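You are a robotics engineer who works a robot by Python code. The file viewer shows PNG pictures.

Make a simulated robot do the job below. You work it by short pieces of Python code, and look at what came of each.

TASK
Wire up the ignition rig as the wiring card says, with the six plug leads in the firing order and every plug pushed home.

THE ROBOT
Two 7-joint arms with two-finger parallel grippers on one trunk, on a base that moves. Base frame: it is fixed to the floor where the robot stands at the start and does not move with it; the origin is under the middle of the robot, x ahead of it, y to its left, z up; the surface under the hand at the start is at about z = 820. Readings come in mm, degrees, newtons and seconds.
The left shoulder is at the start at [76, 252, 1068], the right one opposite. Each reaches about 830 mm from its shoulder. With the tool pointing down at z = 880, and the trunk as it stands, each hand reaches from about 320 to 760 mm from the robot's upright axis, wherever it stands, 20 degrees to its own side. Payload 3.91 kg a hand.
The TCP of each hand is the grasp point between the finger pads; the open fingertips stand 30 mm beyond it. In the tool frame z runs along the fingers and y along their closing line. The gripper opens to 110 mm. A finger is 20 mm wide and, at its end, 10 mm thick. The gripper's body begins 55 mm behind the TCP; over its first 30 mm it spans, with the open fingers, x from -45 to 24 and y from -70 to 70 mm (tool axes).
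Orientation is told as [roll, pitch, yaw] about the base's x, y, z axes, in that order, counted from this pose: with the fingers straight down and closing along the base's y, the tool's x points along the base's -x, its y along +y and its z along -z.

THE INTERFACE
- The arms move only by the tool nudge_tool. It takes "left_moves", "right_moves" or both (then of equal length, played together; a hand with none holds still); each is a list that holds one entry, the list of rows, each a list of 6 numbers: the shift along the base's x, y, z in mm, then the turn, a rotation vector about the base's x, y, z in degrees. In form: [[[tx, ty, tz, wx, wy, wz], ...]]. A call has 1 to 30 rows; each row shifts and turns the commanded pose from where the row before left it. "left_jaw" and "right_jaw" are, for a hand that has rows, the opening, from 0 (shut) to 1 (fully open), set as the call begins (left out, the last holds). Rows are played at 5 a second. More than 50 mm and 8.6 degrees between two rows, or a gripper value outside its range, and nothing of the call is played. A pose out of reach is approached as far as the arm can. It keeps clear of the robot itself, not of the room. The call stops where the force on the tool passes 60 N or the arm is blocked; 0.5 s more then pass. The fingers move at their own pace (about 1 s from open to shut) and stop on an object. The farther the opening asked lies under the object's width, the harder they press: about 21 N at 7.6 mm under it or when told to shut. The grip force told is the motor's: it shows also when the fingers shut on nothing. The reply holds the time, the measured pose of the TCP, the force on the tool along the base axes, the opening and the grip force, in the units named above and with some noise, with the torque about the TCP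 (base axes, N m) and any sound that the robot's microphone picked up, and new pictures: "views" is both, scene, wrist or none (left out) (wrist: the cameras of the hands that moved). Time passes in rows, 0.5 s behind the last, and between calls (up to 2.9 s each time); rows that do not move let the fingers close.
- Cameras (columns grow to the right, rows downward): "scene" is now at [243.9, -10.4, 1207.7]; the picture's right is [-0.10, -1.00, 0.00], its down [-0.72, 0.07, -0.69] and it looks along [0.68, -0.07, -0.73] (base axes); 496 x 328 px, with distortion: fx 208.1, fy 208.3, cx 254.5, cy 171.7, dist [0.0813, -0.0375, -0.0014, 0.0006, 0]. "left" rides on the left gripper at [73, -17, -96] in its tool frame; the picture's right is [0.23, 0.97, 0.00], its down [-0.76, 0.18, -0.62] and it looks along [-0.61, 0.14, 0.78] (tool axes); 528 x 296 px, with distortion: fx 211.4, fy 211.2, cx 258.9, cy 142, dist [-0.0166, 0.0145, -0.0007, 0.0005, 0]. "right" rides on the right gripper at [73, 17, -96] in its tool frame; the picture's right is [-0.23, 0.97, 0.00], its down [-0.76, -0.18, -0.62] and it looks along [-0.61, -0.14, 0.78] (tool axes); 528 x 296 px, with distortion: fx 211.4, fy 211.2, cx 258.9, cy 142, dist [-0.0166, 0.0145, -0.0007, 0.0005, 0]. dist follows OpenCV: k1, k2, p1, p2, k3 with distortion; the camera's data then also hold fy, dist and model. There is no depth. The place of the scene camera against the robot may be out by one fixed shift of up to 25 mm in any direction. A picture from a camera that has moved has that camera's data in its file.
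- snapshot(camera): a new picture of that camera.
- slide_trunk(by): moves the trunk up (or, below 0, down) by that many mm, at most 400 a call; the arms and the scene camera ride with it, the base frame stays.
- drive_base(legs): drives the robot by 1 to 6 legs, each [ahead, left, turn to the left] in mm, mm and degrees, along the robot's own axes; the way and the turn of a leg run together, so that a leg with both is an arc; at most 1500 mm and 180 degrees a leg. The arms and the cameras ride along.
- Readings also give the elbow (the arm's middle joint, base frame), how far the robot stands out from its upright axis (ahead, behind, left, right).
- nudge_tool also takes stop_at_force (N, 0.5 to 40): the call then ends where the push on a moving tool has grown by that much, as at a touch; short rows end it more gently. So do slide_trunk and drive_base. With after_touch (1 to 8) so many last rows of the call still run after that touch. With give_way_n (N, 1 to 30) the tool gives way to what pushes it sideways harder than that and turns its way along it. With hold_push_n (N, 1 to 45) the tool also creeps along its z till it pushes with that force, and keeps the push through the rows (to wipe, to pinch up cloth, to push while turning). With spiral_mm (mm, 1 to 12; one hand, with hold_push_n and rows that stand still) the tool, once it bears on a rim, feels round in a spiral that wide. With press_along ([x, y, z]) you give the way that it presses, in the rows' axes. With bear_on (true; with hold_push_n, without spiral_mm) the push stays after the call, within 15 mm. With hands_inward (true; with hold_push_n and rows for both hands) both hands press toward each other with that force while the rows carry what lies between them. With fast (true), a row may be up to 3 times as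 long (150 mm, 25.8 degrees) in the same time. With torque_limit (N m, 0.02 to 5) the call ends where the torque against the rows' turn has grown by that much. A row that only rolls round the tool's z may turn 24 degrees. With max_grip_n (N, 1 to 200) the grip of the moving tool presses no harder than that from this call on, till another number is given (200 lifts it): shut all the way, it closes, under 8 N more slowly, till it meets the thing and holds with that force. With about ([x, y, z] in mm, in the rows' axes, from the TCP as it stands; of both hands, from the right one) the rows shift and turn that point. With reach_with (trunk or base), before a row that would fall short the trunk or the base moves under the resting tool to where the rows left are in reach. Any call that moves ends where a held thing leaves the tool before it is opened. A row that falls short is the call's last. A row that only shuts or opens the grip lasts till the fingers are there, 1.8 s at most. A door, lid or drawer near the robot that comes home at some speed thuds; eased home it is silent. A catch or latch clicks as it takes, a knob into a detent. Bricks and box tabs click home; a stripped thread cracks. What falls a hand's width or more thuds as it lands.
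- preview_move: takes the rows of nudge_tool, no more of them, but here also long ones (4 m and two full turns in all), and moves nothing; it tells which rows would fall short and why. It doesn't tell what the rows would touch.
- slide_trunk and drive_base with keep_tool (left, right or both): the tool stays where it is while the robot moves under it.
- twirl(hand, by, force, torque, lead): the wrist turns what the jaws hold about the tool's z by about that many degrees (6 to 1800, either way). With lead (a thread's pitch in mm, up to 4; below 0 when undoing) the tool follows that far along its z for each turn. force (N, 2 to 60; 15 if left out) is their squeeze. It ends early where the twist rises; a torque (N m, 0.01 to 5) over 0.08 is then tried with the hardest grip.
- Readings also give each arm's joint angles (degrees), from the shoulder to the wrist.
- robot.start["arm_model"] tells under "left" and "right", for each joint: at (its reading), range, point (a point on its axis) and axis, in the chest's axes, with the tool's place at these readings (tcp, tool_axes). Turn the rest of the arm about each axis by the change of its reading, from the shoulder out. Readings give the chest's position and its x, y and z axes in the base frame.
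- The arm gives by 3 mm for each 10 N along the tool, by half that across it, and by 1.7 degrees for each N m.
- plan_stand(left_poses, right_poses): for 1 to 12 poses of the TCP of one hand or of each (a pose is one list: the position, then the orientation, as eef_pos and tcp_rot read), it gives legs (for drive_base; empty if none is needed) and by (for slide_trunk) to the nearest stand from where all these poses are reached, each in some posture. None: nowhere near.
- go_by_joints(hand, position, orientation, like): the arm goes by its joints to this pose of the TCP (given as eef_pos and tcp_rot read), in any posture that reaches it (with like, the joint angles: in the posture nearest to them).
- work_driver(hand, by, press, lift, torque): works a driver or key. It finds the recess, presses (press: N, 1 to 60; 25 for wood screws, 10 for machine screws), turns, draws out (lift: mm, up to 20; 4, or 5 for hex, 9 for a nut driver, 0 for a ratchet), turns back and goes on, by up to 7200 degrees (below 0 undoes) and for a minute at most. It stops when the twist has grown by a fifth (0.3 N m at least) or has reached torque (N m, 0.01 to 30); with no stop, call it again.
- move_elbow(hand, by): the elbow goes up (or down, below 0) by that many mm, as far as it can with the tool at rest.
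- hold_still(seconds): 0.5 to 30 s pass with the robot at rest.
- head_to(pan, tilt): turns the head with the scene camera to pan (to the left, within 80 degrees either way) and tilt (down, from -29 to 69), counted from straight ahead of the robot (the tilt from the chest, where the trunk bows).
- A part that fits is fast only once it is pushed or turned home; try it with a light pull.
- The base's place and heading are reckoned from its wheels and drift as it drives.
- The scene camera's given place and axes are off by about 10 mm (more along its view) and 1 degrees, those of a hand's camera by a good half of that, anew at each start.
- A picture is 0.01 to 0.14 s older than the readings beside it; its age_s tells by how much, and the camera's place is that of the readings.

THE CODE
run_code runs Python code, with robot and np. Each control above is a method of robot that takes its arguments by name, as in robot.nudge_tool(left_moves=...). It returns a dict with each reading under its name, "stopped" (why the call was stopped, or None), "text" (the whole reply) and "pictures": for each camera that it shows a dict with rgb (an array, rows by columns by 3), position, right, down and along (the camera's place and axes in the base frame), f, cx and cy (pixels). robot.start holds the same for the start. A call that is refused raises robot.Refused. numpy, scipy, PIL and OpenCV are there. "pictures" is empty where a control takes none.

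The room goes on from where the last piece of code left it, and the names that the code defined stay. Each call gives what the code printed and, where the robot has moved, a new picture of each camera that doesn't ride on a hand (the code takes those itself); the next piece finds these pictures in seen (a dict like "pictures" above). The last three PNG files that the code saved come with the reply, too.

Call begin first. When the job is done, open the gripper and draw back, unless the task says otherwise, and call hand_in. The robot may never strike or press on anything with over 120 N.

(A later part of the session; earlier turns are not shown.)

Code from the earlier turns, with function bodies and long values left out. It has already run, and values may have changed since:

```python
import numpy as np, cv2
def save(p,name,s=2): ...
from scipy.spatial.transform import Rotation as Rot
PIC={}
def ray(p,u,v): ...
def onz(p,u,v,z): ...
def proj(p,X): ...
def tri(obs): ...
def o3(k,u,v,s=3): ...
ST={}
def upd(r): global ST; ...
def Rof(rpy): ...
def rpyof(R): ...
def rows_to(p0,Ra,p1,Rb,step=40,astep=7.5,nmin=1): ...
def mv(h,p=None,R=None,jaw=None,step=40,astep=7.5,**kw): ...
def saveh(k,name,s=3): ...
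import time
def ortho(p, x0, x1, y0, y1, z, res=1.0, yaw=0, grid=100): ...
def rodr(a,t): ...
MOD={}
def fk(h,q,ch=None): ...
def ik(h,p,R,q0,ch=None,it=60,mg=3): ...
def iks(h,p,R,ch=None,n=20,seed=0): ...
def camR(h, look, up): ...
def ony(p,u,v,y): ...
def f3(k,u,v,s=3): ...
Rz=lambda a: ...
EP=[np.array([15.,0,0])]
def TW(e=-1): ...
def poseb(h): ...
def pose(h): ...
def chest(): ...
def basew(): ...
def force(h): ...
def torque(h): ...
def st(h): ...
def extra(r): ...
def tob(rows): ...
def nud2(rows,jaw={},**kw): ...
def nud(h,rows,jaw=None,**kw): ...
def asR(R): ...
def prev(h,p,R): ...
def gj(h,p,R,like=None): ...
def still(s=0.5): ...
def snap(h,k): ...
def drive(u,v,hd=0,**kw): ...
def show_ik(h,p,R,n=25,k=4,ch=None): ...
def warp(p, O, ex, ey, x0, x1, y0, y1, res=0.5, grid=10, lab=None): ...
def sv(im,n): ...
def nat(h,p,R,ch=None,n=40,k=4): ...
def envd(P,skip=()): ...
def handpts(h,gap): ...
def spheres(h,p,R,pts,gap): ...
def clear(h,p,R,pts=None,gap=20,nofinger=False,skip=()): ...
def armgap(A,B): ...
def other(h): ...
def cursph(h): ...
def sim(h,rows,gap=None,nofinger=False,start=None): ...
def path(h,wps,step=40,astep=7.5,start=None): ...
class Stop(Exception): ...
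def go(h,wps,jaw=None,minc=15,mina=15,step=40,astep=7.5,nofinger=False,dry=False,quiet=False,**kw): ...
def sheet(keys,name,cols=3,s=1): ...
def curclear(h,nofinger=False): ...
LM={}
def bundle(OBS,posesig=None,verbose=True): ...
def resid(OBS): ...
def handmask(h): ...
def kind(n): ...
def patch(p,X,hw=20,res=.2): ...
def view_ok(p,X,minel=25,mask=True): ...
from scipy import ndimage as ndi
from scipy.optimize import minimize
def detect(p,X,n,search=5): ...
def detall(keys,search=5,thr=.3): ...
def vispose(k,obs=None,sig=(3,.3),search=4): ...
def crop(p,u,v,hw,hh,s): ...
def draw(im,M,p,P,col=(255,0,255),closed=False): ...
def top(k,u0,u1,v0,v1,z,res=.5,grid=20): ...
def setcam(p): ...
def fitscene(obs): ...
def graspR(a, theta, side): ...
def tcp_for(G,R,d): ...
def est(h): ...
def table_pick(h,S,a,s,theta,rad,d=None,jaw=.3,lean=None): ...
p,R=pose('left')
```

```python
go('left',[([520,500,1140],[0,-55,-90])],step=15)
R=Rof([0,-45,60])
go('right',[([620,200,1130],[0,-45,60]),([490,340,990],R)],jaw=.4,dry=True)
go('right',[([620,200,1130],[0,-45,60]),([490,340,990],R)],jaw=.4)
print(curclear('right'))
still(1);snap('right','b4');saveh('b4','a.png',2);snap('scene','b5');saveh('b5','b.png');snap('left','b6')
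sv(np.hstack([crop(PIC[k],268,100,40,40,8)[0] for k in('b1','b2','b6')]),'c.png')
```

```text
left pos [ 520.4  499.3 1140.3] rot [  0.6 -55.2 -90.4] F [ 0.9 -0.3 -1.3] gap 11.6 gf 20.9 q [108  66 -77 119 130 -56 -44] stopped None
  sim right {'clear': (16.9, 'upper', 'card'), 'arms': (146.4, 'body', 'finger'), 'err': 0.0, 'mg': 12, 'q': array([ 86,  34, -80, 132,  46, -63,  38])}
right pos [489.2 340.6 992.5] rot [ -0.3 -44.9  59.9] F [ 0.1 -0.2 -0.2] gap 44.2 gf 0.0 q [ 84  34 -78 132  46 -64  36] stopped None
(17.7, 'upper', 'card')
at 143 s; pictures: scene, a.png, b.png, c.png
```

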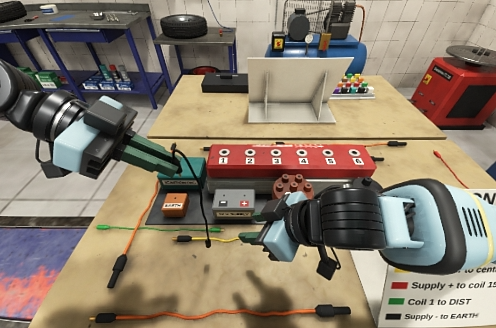

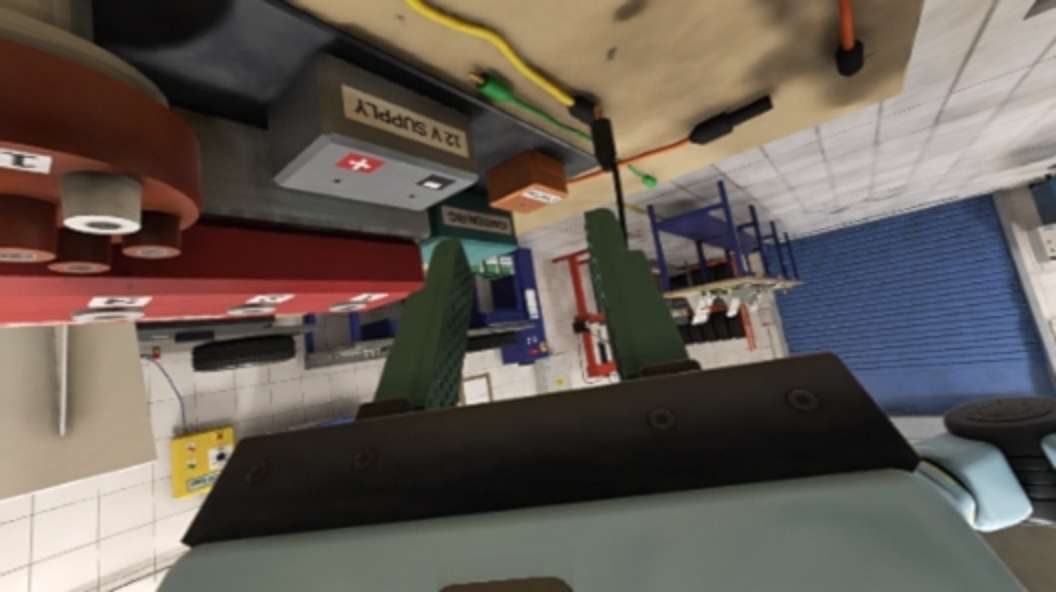

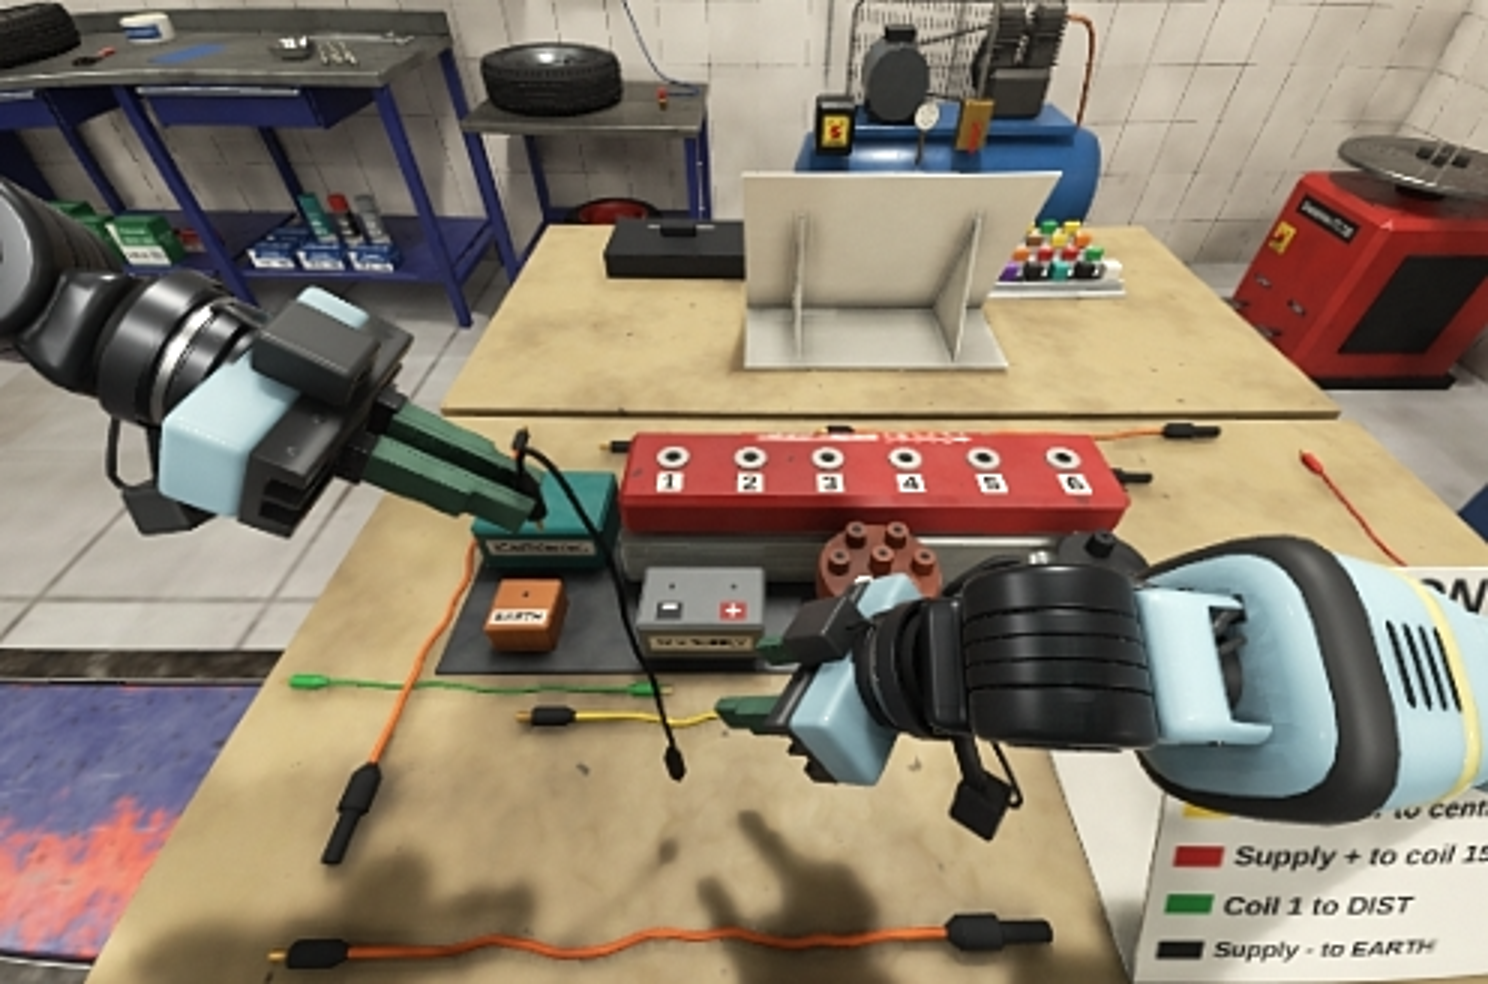

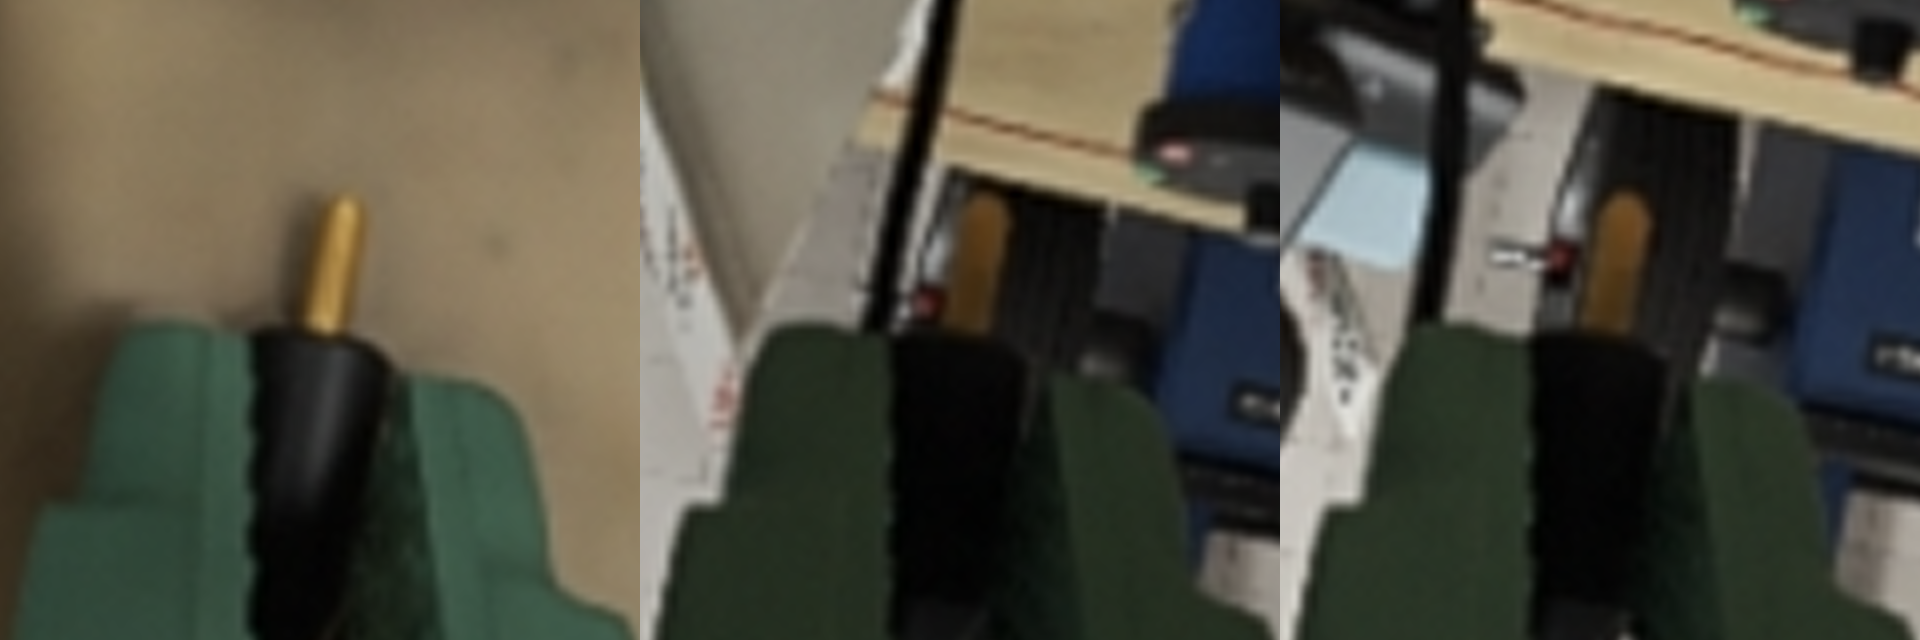

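```python
def elbow(h,by):
    r=upd(robot.move_elbow(hand=h,by=by));extra(r);st(h);print('   elbow',fk(h,ST[h+'_joint angles'])[2][3],curclear(h))
elbow('right',90)
ims=[]
for i in range(5):
    still(.7);p=snap('right','t');ims.append(crop(p,300,75,50,50,3.2)[0])
sv(np.hstack(ims),'a.png')
```

```text
right pos [489.6 340.2 992.7] rot [ -0.2 -44.9  60. ] F [-0.5  0.3 -0.5] gap 44.2 gf 0.0 q [ 105   35 -100  132   45  -50   52] stopped None
   elbow [ 433.8  -81.3 1167.6] (47.0, 'upper', 'card')
at 151 s; pictures: scene, a.png
```

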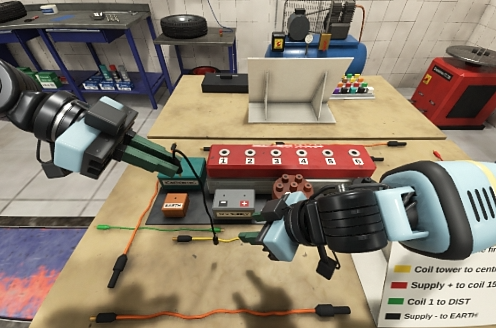

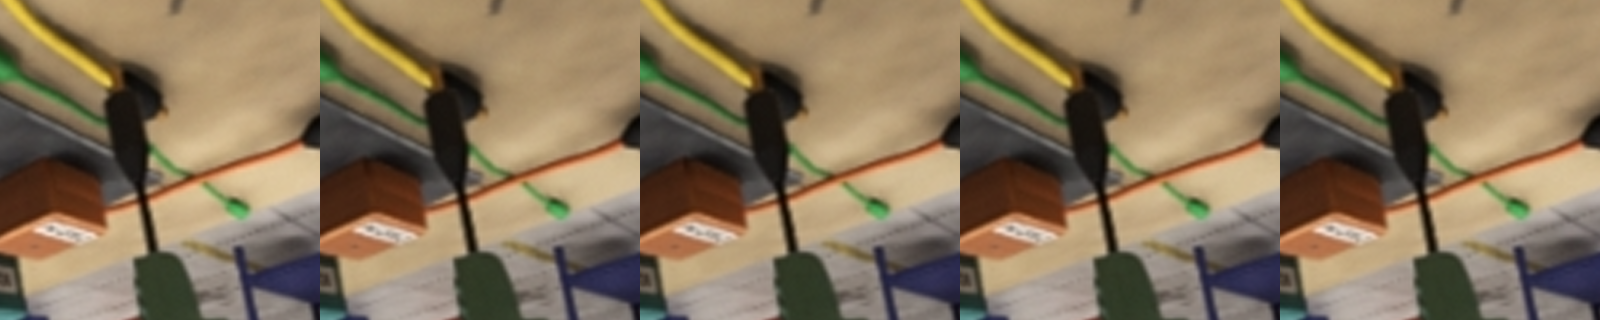

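```python
def snap(h,k):
    r=robot.snapshot(camera=h);p=dict(r['pictures'][h]);p['ep']=len(EP)-1
    p['posb']=np.array(p['position']);p['Mb']=np.stack([p['right'],p['down'],p['along']],1)
    if h!='scene':
        p['tcpb'],p['Rb']=poseb(h);p['hand']=h;p['gap']=ST[h+'_finger_gap']
    p['hands']={g:(*est(g),ST[g+'_finger_gap']) for g in ('left','right')}
    PIC[k]=setcam(p)
    if h!='scene':p['hands'][h]=(p['tcp'],p['R'],p['gap'])
    return p
# profiles: s from the shoulder toward the tip
PROF={'ban':dict(pin=12.,rp=2.,rb=6.,lb=22.,lc=33.,rc=2.),'tow':dict(pin=14.,rp=3.5,rb=8.,lb=30.,lc=40.,rc=3.),'boot':dict(pin=35.,rp=7.,rb=11.5,lb=26.,lc=38.,rc=3.)}
def occluded(p,P):
    occ=np.zeros(len(P),bool)
    for g,(t,R,gap) in p['hands'].items():
        o=(p['position']-t)@R;d=(P-t)@R-o
        for lo,hi in (([-10.5,gap/2+.5,5],[10.5,gap/2+10.5,30.5]),([-10.5,-gap/2-10.5,5],[10.5,-gap/2-.5,30.5]),([-11,gap/2+.5,-55],[11,gap/2+16,5]),([-11,-gap/2-16,-55],[11,-gap/2-.5,5]),([-26,-70,-100],[24,70,-55])):
            with np.errstate(all='ignore'):
                t0=(np.array(lo)-o)/d;t1=(np.array(hi)-o)/d
            a=np.minimum(t0,t1).max(1);b=np.maximum(t0,t1).min(1);occ|=(a<b)&(b>0)&(a<1.0)
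    return occ
def silh(p,S,a,typ):
    f=PROF[typ];v=S-p['position'];v=v/np.linalg.norm(v);n=np.cross(a,v);sn=np.linalg.norm(n);n/=sn;m=np.cross(n,a);m*=np.sign(m@v)  # m: away from camera
    P=[];N=[];K=[]
    def side(s0,s1,r0,r1,k,cnt):
        for t in np.linspace(0,1,cnt):
            for sg in(-1,1):P.append(S+a*(s0+(s1-s0)*t)+sg*n*(r0+(r1-r0)*t));N.append(sg*n);K.append(k)
    cs=a@v;hid=max(0,cs)/sn*f['rb']
    rt=f['rp'] if typ!='boot' else 0
    if hid+1.5<f['pin']-rt:side(hid+1.5,f['pin']-max(rt,1),f['rp'],f['rp'],0,6)
    side(-1.5,-f['lb'],f['rb'],f['rb'],1,9);side(-f['lb']-2,-f['lc']+2,f['rb']-(f['rb']-f['rc'])*2/(f['lc']-f['lb']),f['rc']+(f['rb']-f['rc'])*2/(f['lc']-f['lb']),1,3)
    ap=a-v*cs;ap/=np.linalg.norm(ap);mm=m*np.sign(m@ap+1e-9)
    for t in np.radians([-50,-25,0,25,50]):
        if typ!='boot':
            e=ap*np.cos(t)+n*np.sin(t);P.append(S+a*(f['pin']-rt)+e*rt);N.append(e);K.append(0)
        else:
            P.append(S+a*f['pin']+(mm*np.cos(t)+n*np.sin(t))*(f['rp']-.5));N.append(ap);K.append(0)
    for x in np.linspace(f['rp']+1.2,f['rb']-1,3):
        for sg in(-1,1):P.append(S+sg*n*x+mm*np.sqrt(f['rb']**2-x*x)*.9);N.append(ap);K.append(1)
    return np.array(P),np.array(N),np.array(K)
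def fproj(p,X):
    P=X-p['position'];zc=P@p['along'];xc=P@p['right']/zc;yc=P@p['down']/zc
    k1,k2,p1,p2,k3=p['dist'];r2=xc*xc+yc*yc;f=1+k1*r2+k2*r2*r2
    return np.stack([(xc*f+2*p1*xc*yc+p2*(r2+2*xc*xc))*p['f']+p['cx'],(yc*f+p1*(r2+2*yc*yc)+2*p2*xc*yc)*p['fy']+p['cy']],1)
def samp(p,uv):
    if 'fl' not in p:p['fl']=np.sqrt(p['rgb'].astype(np.float32)*255)
    return np.stack([ndi.map_coordinates(p['fl'][...,c],[uv[:,1],uv[:,0]],order=1,mode='nearest') for c in range(3)],1)
BODYCOL={'k':None,'g':np.array([-.5,1,-.5]),'r':np.array([1,-.5,-.5])}
def pscore(p,S,a,typ,w=1.,col='k',vis=None):
    P,N,K=silh(p,S,a,typ);uv=fproj(p,P);nn=fproj(p,P+N*.5)-uv;nn/=np.linalg.norm(nn,axis=1)[:,None]+1e-9
    ok=~occluded(p,P+N*.5)&(uv[:,0]>2)&(uv[:,0]<p['rgb'].shape[1]-3)&(uv[:,1]>2)&(uv[:,1]<p['rgb'].shape[0]-3)
    i=samp(p,uv-nn*w);o=samp(p,uv+nn*w);d=i-o;mag=np.linalg.norm(d,axis=1)/1.73
    if col=='k':sb=-d.mean(1)
    else:sb=np.maximum(d@BODYCOL[col],0)*1.2+.3*mag
    sp=(.5*mag+.6*(d@np.array([.7,.3,-1]))) if typ!='boot' else sb
    sc=np.where(K==0,sp,sb);sc=60*np.tanh(sc/60)
    if vis is not None:ok=vis if len(vis)==len(ok) else ok
    return sc[ok].sum(),ok
def perp(a):
    e=np.cross(a,[1,0,0] if abs(a[0])<.8 else [0,1,0]);e/=np.linalg.norm(e);return e,np.cross(a,e)
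def fitplug(keys,S,a,typ,col='k',span=3.,aspan=8.,plane=None,starts=6,seed=0):
    S=np.array(S,float);a=np.array(a,float);a/=np.linalg.norm(a);ps=[PIC[k] for k in keys];rs=np.random.RandomState(seed)
    if plane is None:e1,e2=perp(a);B=np.stack([e1,e2,a]);A=np.stack([e1,e2])
    else:
        e1=np.cross(plane,a);e1/=np.linalg.norm(e1);B=np.stack([e1,a]);A=e1[None]
    nb=len(B);piv=-8.
    def un(x):
        aa=a+np.radians(x[nb:]*2.5)@A;aa/=np.linalg.norm(aa);return S+piv*a+x[:nb]@B-piv*aa,aa
    def cost(x,w,vis):
        s,aa=un(x);return -sum(pscore(p,s,aa,typ,w,col,v)[0] for p,v in zip(ps,vis))+8*((x[:nb]/span)**2).sum()+8*((x[nb:]*2.5/aspan)**2).sum()
    n=nb+len(A);best=None;vis=[pscore(p,S,a,typ,1,col)[1] for p in ps]
    X=np.vstack([np.zeros(n),rs.randn(120,n)*np.r_[[span*.7]*nb,[aspan/2.5*.5]*len(A)]]);c=[cost(x,1.8,vis) for x in X]
    for x in X[np.argsort(c)[:starts//2]]:
        r=minimize(cost,x,args=(1.5,vis),method='Nelder-Mead',options=dict(xatol=.1,fatol=1,initial_simplex=x+np.vstack([np.zeros(n),np.eye(n)])))
        if best is None or r.fun<best.fun:best=r
    x=best.x;vis=[pscore(p,*un(x),typ,1,col)[1] for p in ps]
    r=minimize(cost,x,args=(.8,vis),method='Nelder-Mead',options=dict(xatol=.03,fatol=.3,initial_simplex=x+np.vstack([np.zeros(n),np.eye(n)*.5])))
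    return un(r.x)
def overlay(k,S,a,typ,hw=35,size=500,marks=()):
    p=PIC[k];f=PROF[typ];c=S+a*(f['pin']-f['lc'])/2;u,v=fproj(p,c[None])[0];hp=max(12,hw*p['f']/((c-p['position'])@p['along']));s=size/2/hp
    im,M=crop(p,u,v,hp,hp,s);im=np.ascontiguousarray(cv2.resize(im,(size,size)));im=(255*(im/255.)**.75).astype(np.uint8)
    P,N,K=silh(p,S,a,typ);oc=occluded(p,P)
    for q,o in zip(fproj(p,P)@M[:,:2].T+M[:,2],oc):cv2.circle(im,tuple(np.round(q*16).astype(int)),24,(0,160,255) if o else (255,0,255),-1,cv2.LINE_AA,4)
    for X in marks:
        q=fproj(p,np.array(X,float)[None])[0]@M[:,:2].T+M[:,2];cv2.drawMarker(im,tuple(np.round(q).astype(int)),(0,255,0),cv2.MARKER_CROSS,10,1)
    cv2.putText(im,k,(3,14),0,.5,(255,255,0),1);return im
def zoom(k,u,v,hw=40,s=8,grid=10):
    p=PIC[k];im,M=crop(p,u,v,hw,hw,s);im=(255*(im/255.)**.75).astype(np.uint8);ov=im.copy()
    X=np.arange(np.ceil((u-hw)/grid)*grid,u+hw,grid);Y=np.arange(np.ceil((v-hw)/grid)*grid,v+hw,grid)
    for x in X:i=int(round((x-u+hw)*s));cv2.line(ov,(i,0),(i,im.shape[0]),(0,255,255),1)
    for y in Y:j=int(round((y-v+hw)*s));cv2.line(ov,(0,j),(im.shape[1],j),(0,255,255),1)
    im=cv2.addWeighted(im,.7,ov,.3,0)
    for x in X:cv2.putText(im,str(int(x)),(int((x-u+hw)*s)+2,12),0,.4,(255,255,0),1)
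    for y in Y:cv2.putText(im,str(int(y)),(2,int((y-v+hw)*s)-2),0,.4,(255,255,0),1)
    return im
still();snap('right','h1');snap('scene','h2');snap('left','h3')
X,e=tri([(PIC['h1'],290,64),(PIC['h2'],215.5,241)]);print(X,e)
t=time.time();S,a=fitplug(['h1','h2'],X-[0,0,11],[0,0,-1],'ban',span=4,aspan=12);print(S,np.round(a,3).tolist(),time.time()-t)
sv(np.hstack([overlay(k,S,a,'ban') for k in('h1','h2','h3')]),'a.png');saveh('h3','b.png',2)
```

```text
[506.6 435.6 896.5] [0.5, 0.5]
[508.8 436.9 886.4] [0.038, 0.038, -0.999] 1.5351574420928955
at 152 s; pictures: scene, a.png, b.png
```

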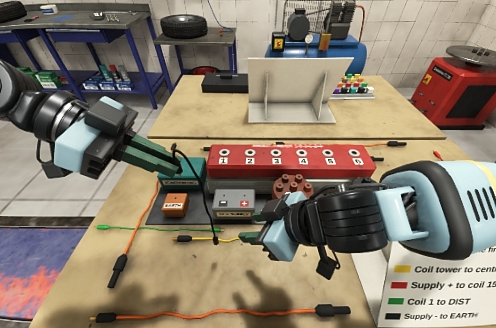

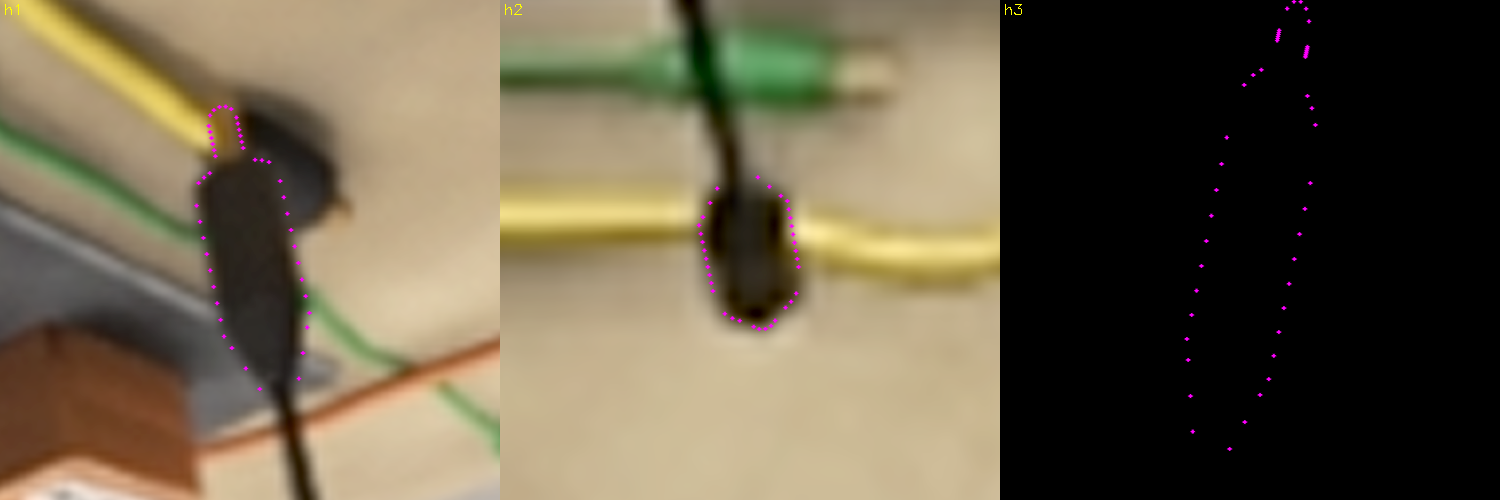

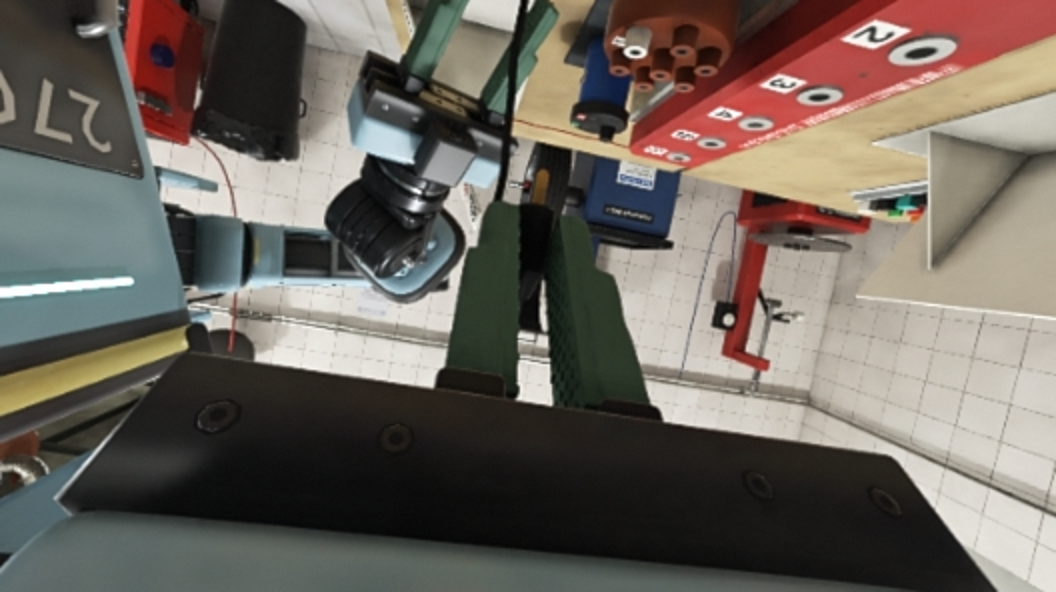

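```python
def hd(psi):return np.array([np.cos(np.radians(psi)),np.sin(np.radians(psi)),0])
def airpose(S,a,psi,theta,s,d):
    R=graspR(a,theta,-hd(psi));return tcp_for(S-s*a,R,d),R
p,R=airpose(S,a,60,45,16,7)
go('right',[(p-hd(60)*35,R)],jaw=.35,step=20);print(curclear('right'))
still();snap('right','h4');snap('scene','h5')
S,a=fitplug(['h1','h4','h2'],S,a,'ban');print(S,np.round(a,3).tolist())
sv(np.hstack([overlay(k,S,a,'ban') for k in('h1','h4','h5')]),'a.png')
p,R=airpose(S,a,60,45,16,7)
go('right',[(p,R)],step=12);print(p,est('right')[0])
nud('right',[[0]*6]*6,jaw=0);st('right')
snap('right','h6');saveh('h6','b.png',2)
```

```text
sim right {'clear': (0.2, 'upper', 'card'), 'arms': (145.7, 'body', 'finger'), 'err': 0.0, 'mg': 13, 'q': array([  92,   25, -102,  124,   26,  -51,   57])}
Traceback (most recent call last):
  File "code38", line 6, in <module>
    go('right',[(p-hd(60)*35,R)],jaw=.35,step=20);print(curclear('right'))
    ~~^^^^^^^^^^^^^^^^^^^^^^^^^^^^^^^^^^^^^^^^^^^
  File "code17", line 71, in go
    if bad:raise Stop('clearance')
           ^^^^^^^^^^^^^^^^^^^^^^^
Stop: clearance
at 152 s; pictures: none, as the robot has not moved
```

```python
r=upd(robot.slide_trunk(by=50,keep_tool='both'));extra(r);print(chest()[0],ST['trunk travel left (down, up)']);st('left');st('right');print(curclear('right'))
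elbow('right',40)
p,R=airpose(S,a,60,45,16,7)
go('right',[(p-hd(60)*35,R),(p,R)],jaw=.35,step=20,dry=True);
```

```text
[  97.6  339.3 1253.3] [-504.0, 10.0]
left pos [ 520.1  499.2 1139.8] rot [  0.2 -55.2 -90.2] F [-0.2  0.8 -0.8] gap 11.6 gf 20.8 q [ 95  63 -84 113 130 -52 -54] stopped None
right pos [490.5 339.  990.5] rot [  0.2 -44.8  59.8] F [ 0.2 -0.3  0.7] gap 44.2 gf 0.0 q [  93   33 -106  123   40  -41   51] stopped None
(68.8, 'fore', 'card')
right pos [490.3 339.3 990.8] rot [  0.1 -45.   59.9] F [ 0.8  0.  -0.5] gap 44.2 gf 0.1 q [ 102   30 -117  122   35  -36   62] stopped None
   elbow [ 414.3  -58.3 1249.9] (76.0, 'fore', 'card')
  sim right {'clear': (38.6, 'fore', 'card'), 'arms': (137.8, 'body', 'finger'), 'err': 0.0, 'mg': 23, 'q': array([  87,   16, -113,  107,   22,  -37,   66])}
at 154 s; pictures: scene
```

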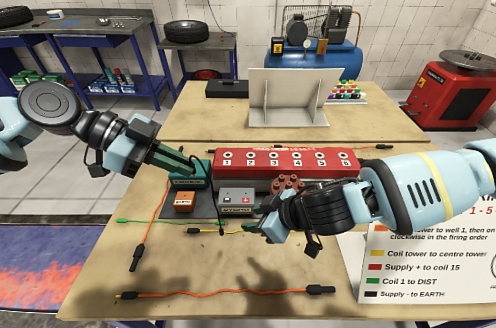

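```python
still(2);snap('right','h1');snap('scene','h2')
go('right',[(p-hd(60)*40+[0,0,10],R)],jaw=.35,step=20);print(curclear('right'))
still();snap('right','h4');snap('scene','h5')
S,a=fitplug(['h1','h4','h2'],S,a,'ban');print(S,np.round(a,3).tolist())
sv(np.hstack([overlay(k,S,a,'ban') for k in('h1','h4','h2')]),'a.png')
p,R=airpose(S,a,60,45,16,7)
go('right',[(p,R)],step=12);print(p,est('right')[0],curclear('right'))
nud('right',[[0]*6]*6,jaw=0);st('right')
snap('right','h6');saveh('h6','b.png',2)
```

```text
right pos [478.1 386.7 927.8] rot [ -1.5 -47.9  61.1] F [ 0.3 -0.6 -0.1] gap 38.2 gf 0.0 q [  87   23 -114  115   19  -40   67] stopped None
(50.0, 'fore', 'card')
[508.7 437.7 883.8] [0.065, 0.053, -0.997]
right pos [499.6 422.6 913.5] rot [ -2.8 -49.5  62.2] F [ 0.3 -0.  -0.2] gap 38.2 gf 0.1 q [  85   17 -113  106   18  -37   67] stopped None
[498.5 421.9 914.6] [500.  422.7 913.6] (36.8, 'fore', 'card')
right pos [499.5 422.6 913.5] rot [ -2.8 -49.5  62.2] F [-0.2 -0.6 -0.1] gap 11.5 gf 21.3 q [  85   17 -113  106   18  -37   67] stopped None
at 161 s; pictures: scene, a.png, b.png
```

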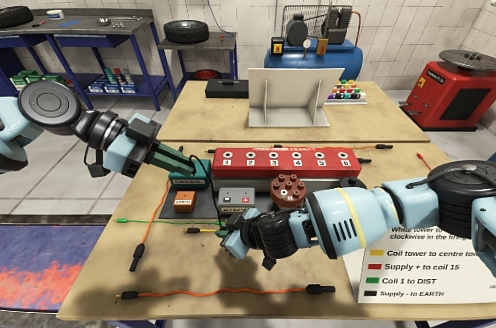

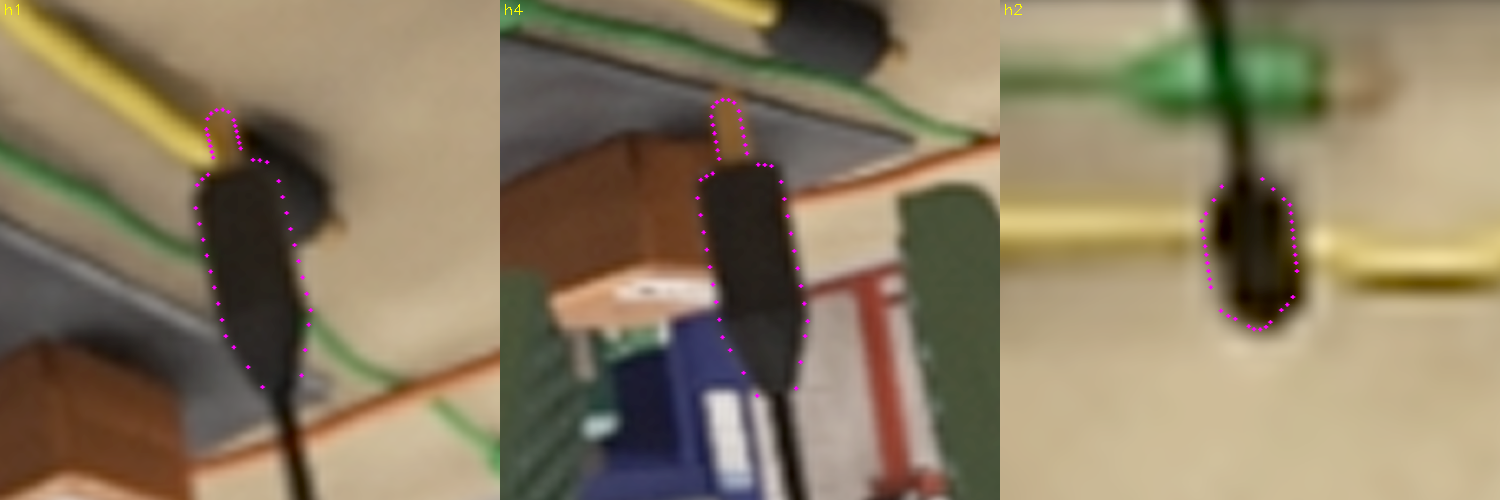

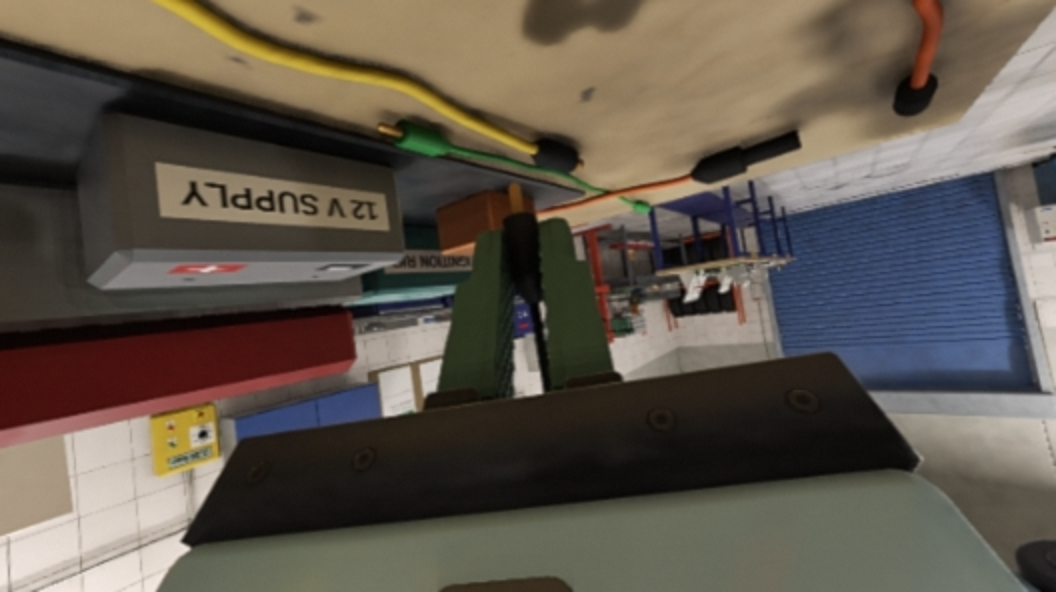

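```python
HELD={}
def hold(h,S,a,typ,col='k'):
    p,R=est(h);St=(np.array(S)-p)@R;at=np.array(a)@R;St[1]=0;at[1]=0;HELD[h]=dict(S=St,a=at/np.linalg.norm(at),typ=typ,col=col);ph(h)
def ph(h):
    H=HELD[h];print('  held',h,H['typ'],'S',H['S'],'theta',round(np.degrees(np.arctan2(H['a'][0],H['a'][2])),1))
def plugw(h,pr=None):
    p,R=est(h) if pr is None else pr[:2];H=HELD[h];return p+R@H['S'],R@H['a']
def tipw(h,pr=None):
    S,a=plugw(h,pr);return S+a*PROF[HELD[h]['typ']]['pin']
def plugpose(h,tip,psi,tilt=0):
    H=HELD[h];th=np.degrees(np.arctan2(H['a'][0],H['a'][2]));R=Rof([0,-th+tilt,psi])
    return np.array(tip,float)-R@(H['S']+H['a']*PROF[H['typ']]['pin']),R
def go2(W,jaw={},minc=15,mina=15,step=30,astep=6,nofinger=False,dry=False,quiet=False,**kw):
    # W: list of {hand:(p,R)} waypoints played together
    cur={h:pose(h) for h in('left','right')};rows={h:[] for h in cur}
    for w in W:
        tg={h:((cur[h][0] if w.get(h) is None or w[h][0] is None else np.array(w[h][0],float)),(cur[h][1] if w.get(h) is None or w[h][1] is None else asR(w[h][1]))) for h in cur}
        n=max(len(rows_to(*cur[h],*tg[h],step,astep)) for h in cur)
        for h in cur:rows[h]+=rows_to(*cur[h],*tg[h],step,astep,n)
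        cur=tg
    s={h:[*pose(h),np.array(ST[h+'_joint angles'],float)] for h in cur};out={h:dict(clear=(1e9,),err=0,mg=999) for h in cur};ag=(1e9,);dmax=0
    for i in range(len(rows['left'])):
        sp={}
        for h in cur:
            r=rows[h][i];p=s[h][0]+np.array(r[:3]);R=Rot.from_rotvec(r[3:],degrees=True).as_matrix()@s[h][1];q,e,pts=ik(h,p,R,s[h][2],mg=1);s[h]=[p,R,q];g=ST[h+'_finger_gap'];rng=MOD[h]['rng']
            o=out[h];o['clear']=min(o['clear'],clear(h,p,R,pts,g,nofinger));o['err']=round(max(o['err'],float(e)),1);o['mg']=round(min(o['mg'],np.minimum(q-rng[:,0],rng[:,1]-q).min()));o['q']=np.round(q).astype(int).tolist();sp[h]=spheres(h,p,R,pts,g)
        ag=min(ag,armgap(sp['left'],sp['right']));dmax=max(dmax,np.linalg.norm(s['left'][0]+25*s['left'][1][:,2]-s['right'][0]-25*s['right'][1][:,2]))
    bad=min(o['clear'][0] for o in out.values())<minc or ag[0]<mina or max(o['err'] for o in out.values())>3
    if dry or bad:print('  sim',out,'arms',ag,'span',round(dmax))
    if dry:return
    if bad:raise Stop('clearance')
    r=nud2(rows,jaw,**kw)
    for h in cur:
        if not quiet:st(h)
    for h in cur:
        p,R=pose(h)
        if np.linalg.norm(p-cur[h][0])>8 or Rot.from_matrix(R@cur[h][1].T).magnitude()>.07 or r['stopped']:raise Stop('fell short')
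def fitheld(h,keys,span=2.,aspan=6.,size=400):
    H=HELD[h];pr=PIC[keys[0]]['hands'][h];S,a=plugw(h,pr)
    # express all views relative to the hand pose as it was in each picture
    ks=[]
    for k in keys:
        p=dict(PIC[k]);t,R,_=p['hands'][h];D=pr[1]@R.T
        p['position']=pr[0]+D@(p['position']-t)
        for n in('right','down','along'):p[n]=D@p[n]
        p['hands']={g:(pr[0]+D@(x[0]-t),D@x[1],x[2]) for g,x in p['hands'].items()};PIC['_'+k]=p;ks.append('_'+k)
    S,a=fitplug(ks,S,a,H['typ'],H['col'],span,aspan,plane=pr[1][:,1])
    H['S']=(S-pr[0])@pr[1];H['a']=a@pr[1];ph(h)
    return np.hstack([overlay(k,S,a,H['typ'],size=size,hw=35 if H['typ']!='boot' else 50) for k in ks])
def cross(tag,hands=('left','right'),**kw):
    still(1);snap('left',tag+'L');snap('right',tag+'R')
    sv(np.vstack([fitheld(h,[tag+h[0].upper(),tag+other(h)[0].upper()],**kw) for h in hands]),'a.png')
hold('right',S,a,'ban')
t=np.radians(55);HELD['left']=dict(S=np.array([0,0,30.])+np.array([np.sin(t),0,np.cos(t)])*10.5,a=np.array([np.sin(t),0,np.cos(t)]),typ='ban',col='k');ph('left')
go2([dict(left=plugpose('left',[560,520,1040],-70),right=plugpose('right',[550,410,950],50)),dict(left=plugpose('left',[600,520,950],-45),right=plugpose('right',[600,420,950],45))])
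cross('x0');print(curclear('right'))
```

```text
held right ban S [11.4  0.  32.6] theta 45.1
  held left ban S [ 8.6  0.  36. ] theta 55.0
left pos [581.7 537.  990.2] rot [ -0.4 -55.1 -45.1] F [-0.9  1.5  0.4] gap 11.6 gf 21.1 q [ 80  64 -94 116  49 -22  28] stopped None
right pos [590.4 409.1 994.5] rot [ -0.3 -45.2  45.1] F [0.1 0.  0.1] gap 11.5 gf 20.6 q [  98   14 -110   99   42  -42   66] stopped None
  held left ban S [ 7.6  0.  35.9] theta 55.3
  held right ban S [12.2 -0.  31.9] theta 47.3
(69.7, 'fore', 'card')
at 164 s; pictures: scene, a.png
```

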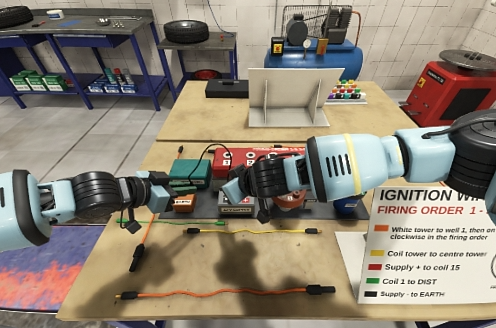

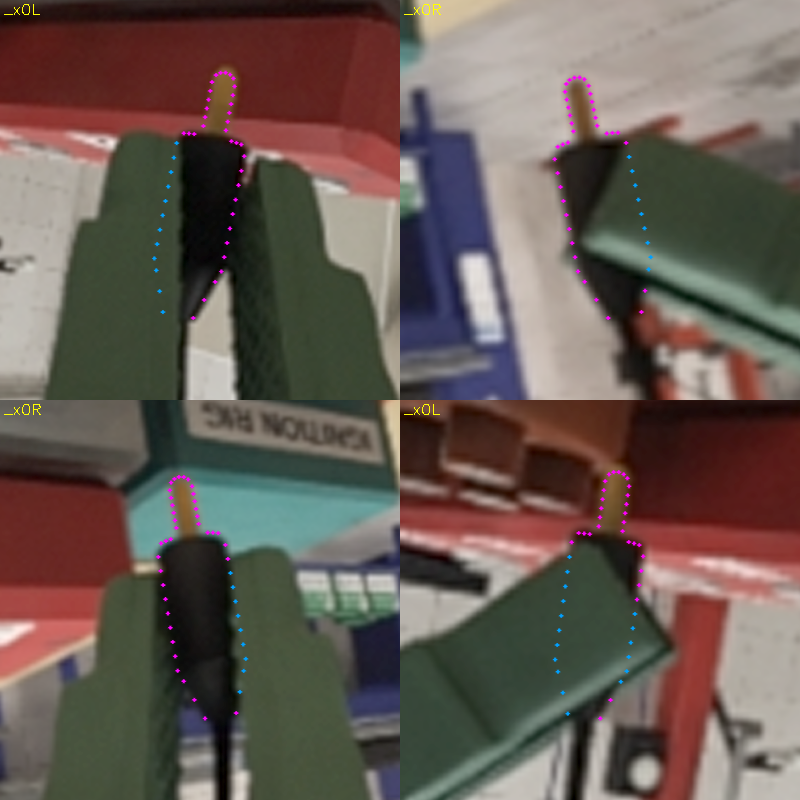

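```python
def aimview(k,h,n,hw=22,size=400):
    p=PIC[k];S,a=plugw(h,p['hands'][h]);typ=HELD[h]['typ'];X=LM[n];c=X+[0,0,6];u,v=fproj(p,c[None])[0];hp=hw*p['f']/((c-p['position'])@p['along']);s=size/2/hp
    im,M=crop(p,u,v,hp,hp,s);im=np.ascontiguousarray(cv2.resize(im,(size,size)));im=(255*(im/255.)**.75).astype(np.uint8)
    P,N,K=silh(p,S,a,typ);oc=occluded(p,P)
    for q,o in zip(fproj(p,P)@M[:,:2].T+M[:,2],oc):
        if not o:cv2.circle(im,tuple(np.round(q*16).astype(int)),18,(255,0,255),-1,cv2.LINE_AA,4)
    r={'W':16.3,'T':9.5,'CT':9.5,'J':3.3}[kind(n)];t=np.linspace(0,2*np.pi,16,endpoint=False)
    for q in fproj(p,X+r*np.stack([np.cos(t),np.sin(t),0*t],1))@M[:,:2].T+M[:,2]:cv2.circle(im,tuple(np.round(q*16).astype(int)),14,(0,255,0),-1,cv2.LINE_AA,4)
    im=np.ascontiguousarray(im[::-1,::-1]) if 'hand' in p else im
    cv2.putText(im,k+' '+n,(3,14),0,.5,(255,255,0),1);return im
go2([dict(left=plugpose('left',LM['E']+[0,0,40],-45),right=plugpose('right',LM['SM']+[0,0,40],45)),dict(left=plugpose('left',LM['E']+[0,0,5],-45),right=plugpose('right',LM['SM']+[0,0,5],45))],minc=5,nofinger=True,step=20)
still();snap('left','aL');snap('right','aR')
print(tipw('left',PIC['aL']['hands']['left'])-LM['E'],tipw('right',PIC['aR']['hands']['right'])-LM['SM'],curclear('right',1),curclear('left',1))
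sv(np.vstack([np.hstack([aimview(k,'left','E') for k in('aL','aR')]),np.hstack([aimview(k,'right','SM') for k in('aR','aL')])]),'a.png');sheet(['aL','aR'],'b.png',2,1.5)
```

```text
left pos [639.5 598.1 910.1] rot [  0.6 -55.2 -45. ] F [0.7 0.4 0.3] gap 11.6 gf 20.7 q [  97   53 -130   92   75    7   10] stopped None
right pos [643.2 424.2 928.1] rot [  0.1 -47.1  44.9] F [ 0.6 -0.6 -0.2] gap 11.5 gf 21.0 q [  90    8 -112   79   40  -30   61] stopped None
[0.9 1.4 6.2] [-1.   1.1  3.5] (34.8, 'fore', 'card') (63.1, 'cam', 'table')
at 167 s; pictures: scene, a.png, b.png
```

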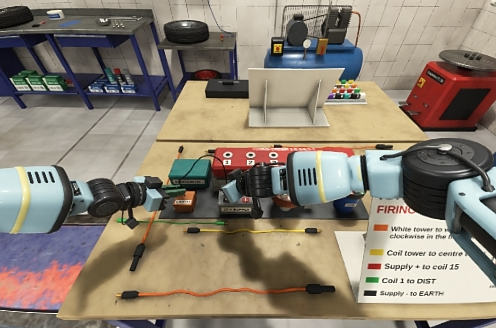

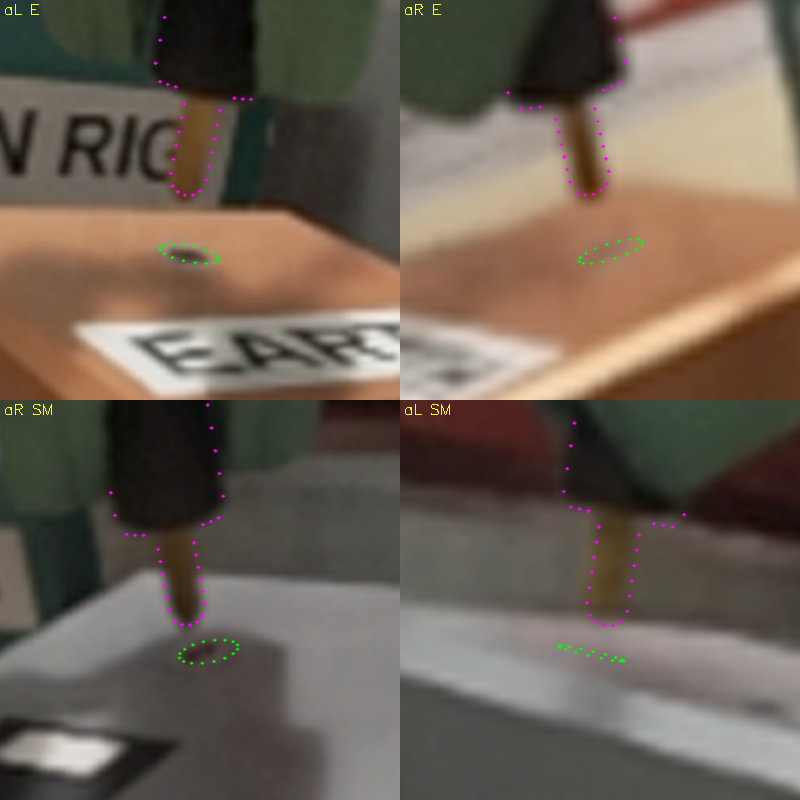

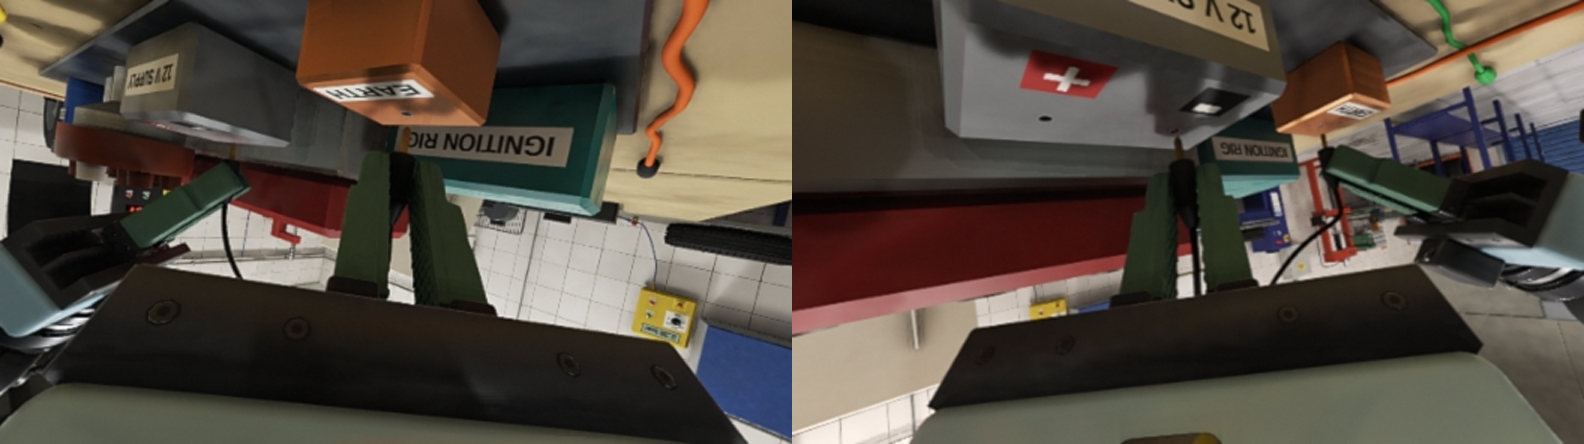

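```python
def rep(h,n):
    d=tipw(h)-LM[n];print('   tip-',n,d,'F',force(h),'gap',ST[h+'_finger_gap']);return d
nud('right',[[.65,-.65,-1,0,0,0]]);rep('right','SM')
nud('right',[[0,0,-1,0,0,0]]*16,stop_at_force=4);rep('right','SM')
still();rep('right','SM')
snap('left','aL');snap('right','aR')
sv(np.hstack([aimview(k,'right','SM') for k in('aR','aL')]),'a.png')
```

```text
tip- SM [ 0.4 -0.6  2.2] F [-0.1  0.3 -0.1] gap 11.5
   >> stopped in row 11 (right hand): the force on the tool changed by as much as was asked; the commanded pose now lies on the row's line, as far along as the tool got
   tip- SM [-0.6 -0.1 -3.3] F [-1.3  1.1 -1.1] gap 11.5
   tip- SM [-0.7 -0.3 -3.6] F [-2.4 -0.4 -0.3] gap 11.5
at 171 s; pictures: scene, a.png
```

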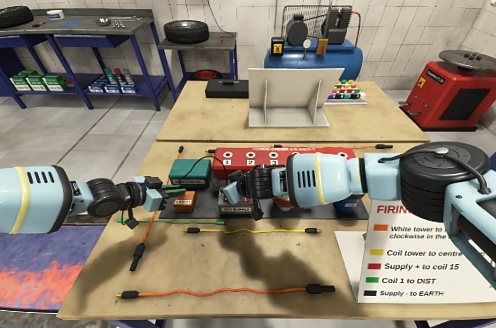

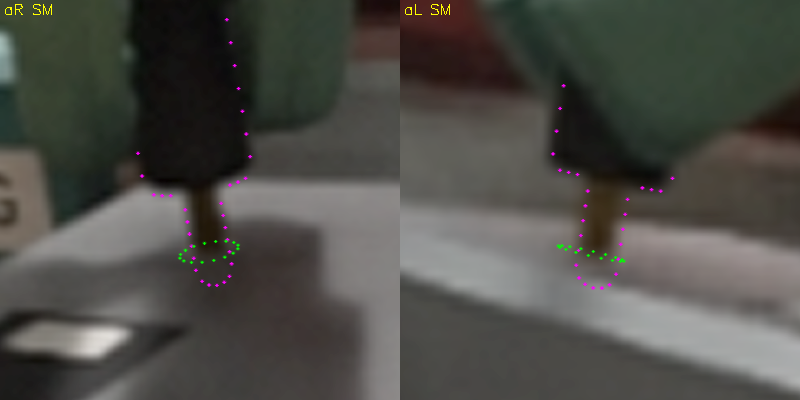

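```python
nud('right',[[-.4,0,-1,0,0,0]]+[[0,0,-1,0,0,0]]*4+[[0]*6]*2,stop_at_force=15);rep('right','SM')
nud('right',[[0,0,-1,0,0,0]]*3+[[0]*6]*2,stop_at_force=15);rep('right','SM')
nud('right',[[0,0,-1,0,0,0]]*3+[[0]*6]*2,stop_at_force=15);rep('right','SM')
snap('left','aL');snap('right','aR')
sv(np.hstack([aimview(k,'right','SM') for k in('aR','aL')]),'a.png')
```

```text
tip- SM [-0.5  0.2 -5.7] F [-3.2 -0.4  5.6] gap 11.5
   tip- SM [-0.8 -0.1 -6.1] F [-3.3  0.4  8.7] gap 11.5
   >> heard: snap
   tip- SM [ -1.2  -0.4 -10.5] F [-3.4  1.1  5.9] gap 11.5
at 175 s; pictures: scene, a.png
```

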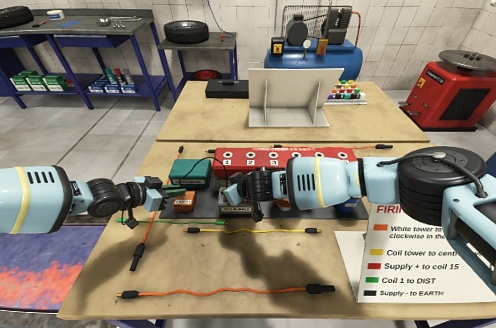

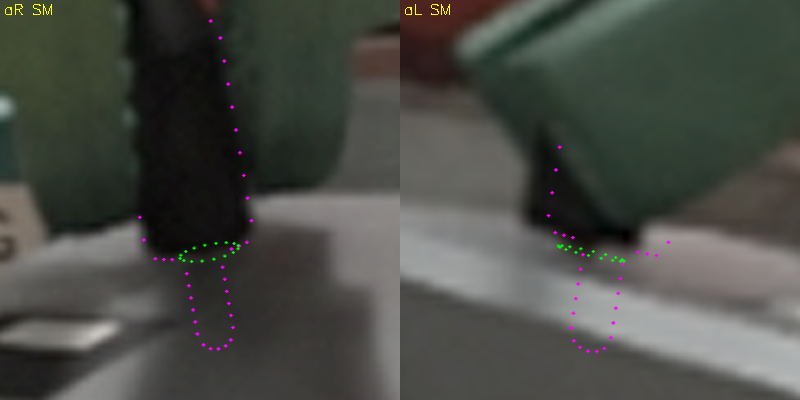

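```python
nud('right',[[-.3,0,-1,0,0,0]]*2+[[0]*6]*3,stop_at_force=12);rep('right','SM')
nud('right',[[0,0,-1,0,0,0]]*1+[[0]*6]*3,stop_at_force=12);rep('right','SM')
snap('left','aL');snap('right','aR')
sv(np.hstack([aimview(k,'right','SM',40,700) for k in('aR','aL')]),'a.png')
```

```text
tip- SM [ -0.8  -0.7 -12.5] F [-1.  -1.1  8.9] gap 11.5
   tip- SM [ -0.7  -0.6 -12.4] F [-2.2  0.4 10.3] gap 11.5
at 177 s; pictures: scene, a.png
```

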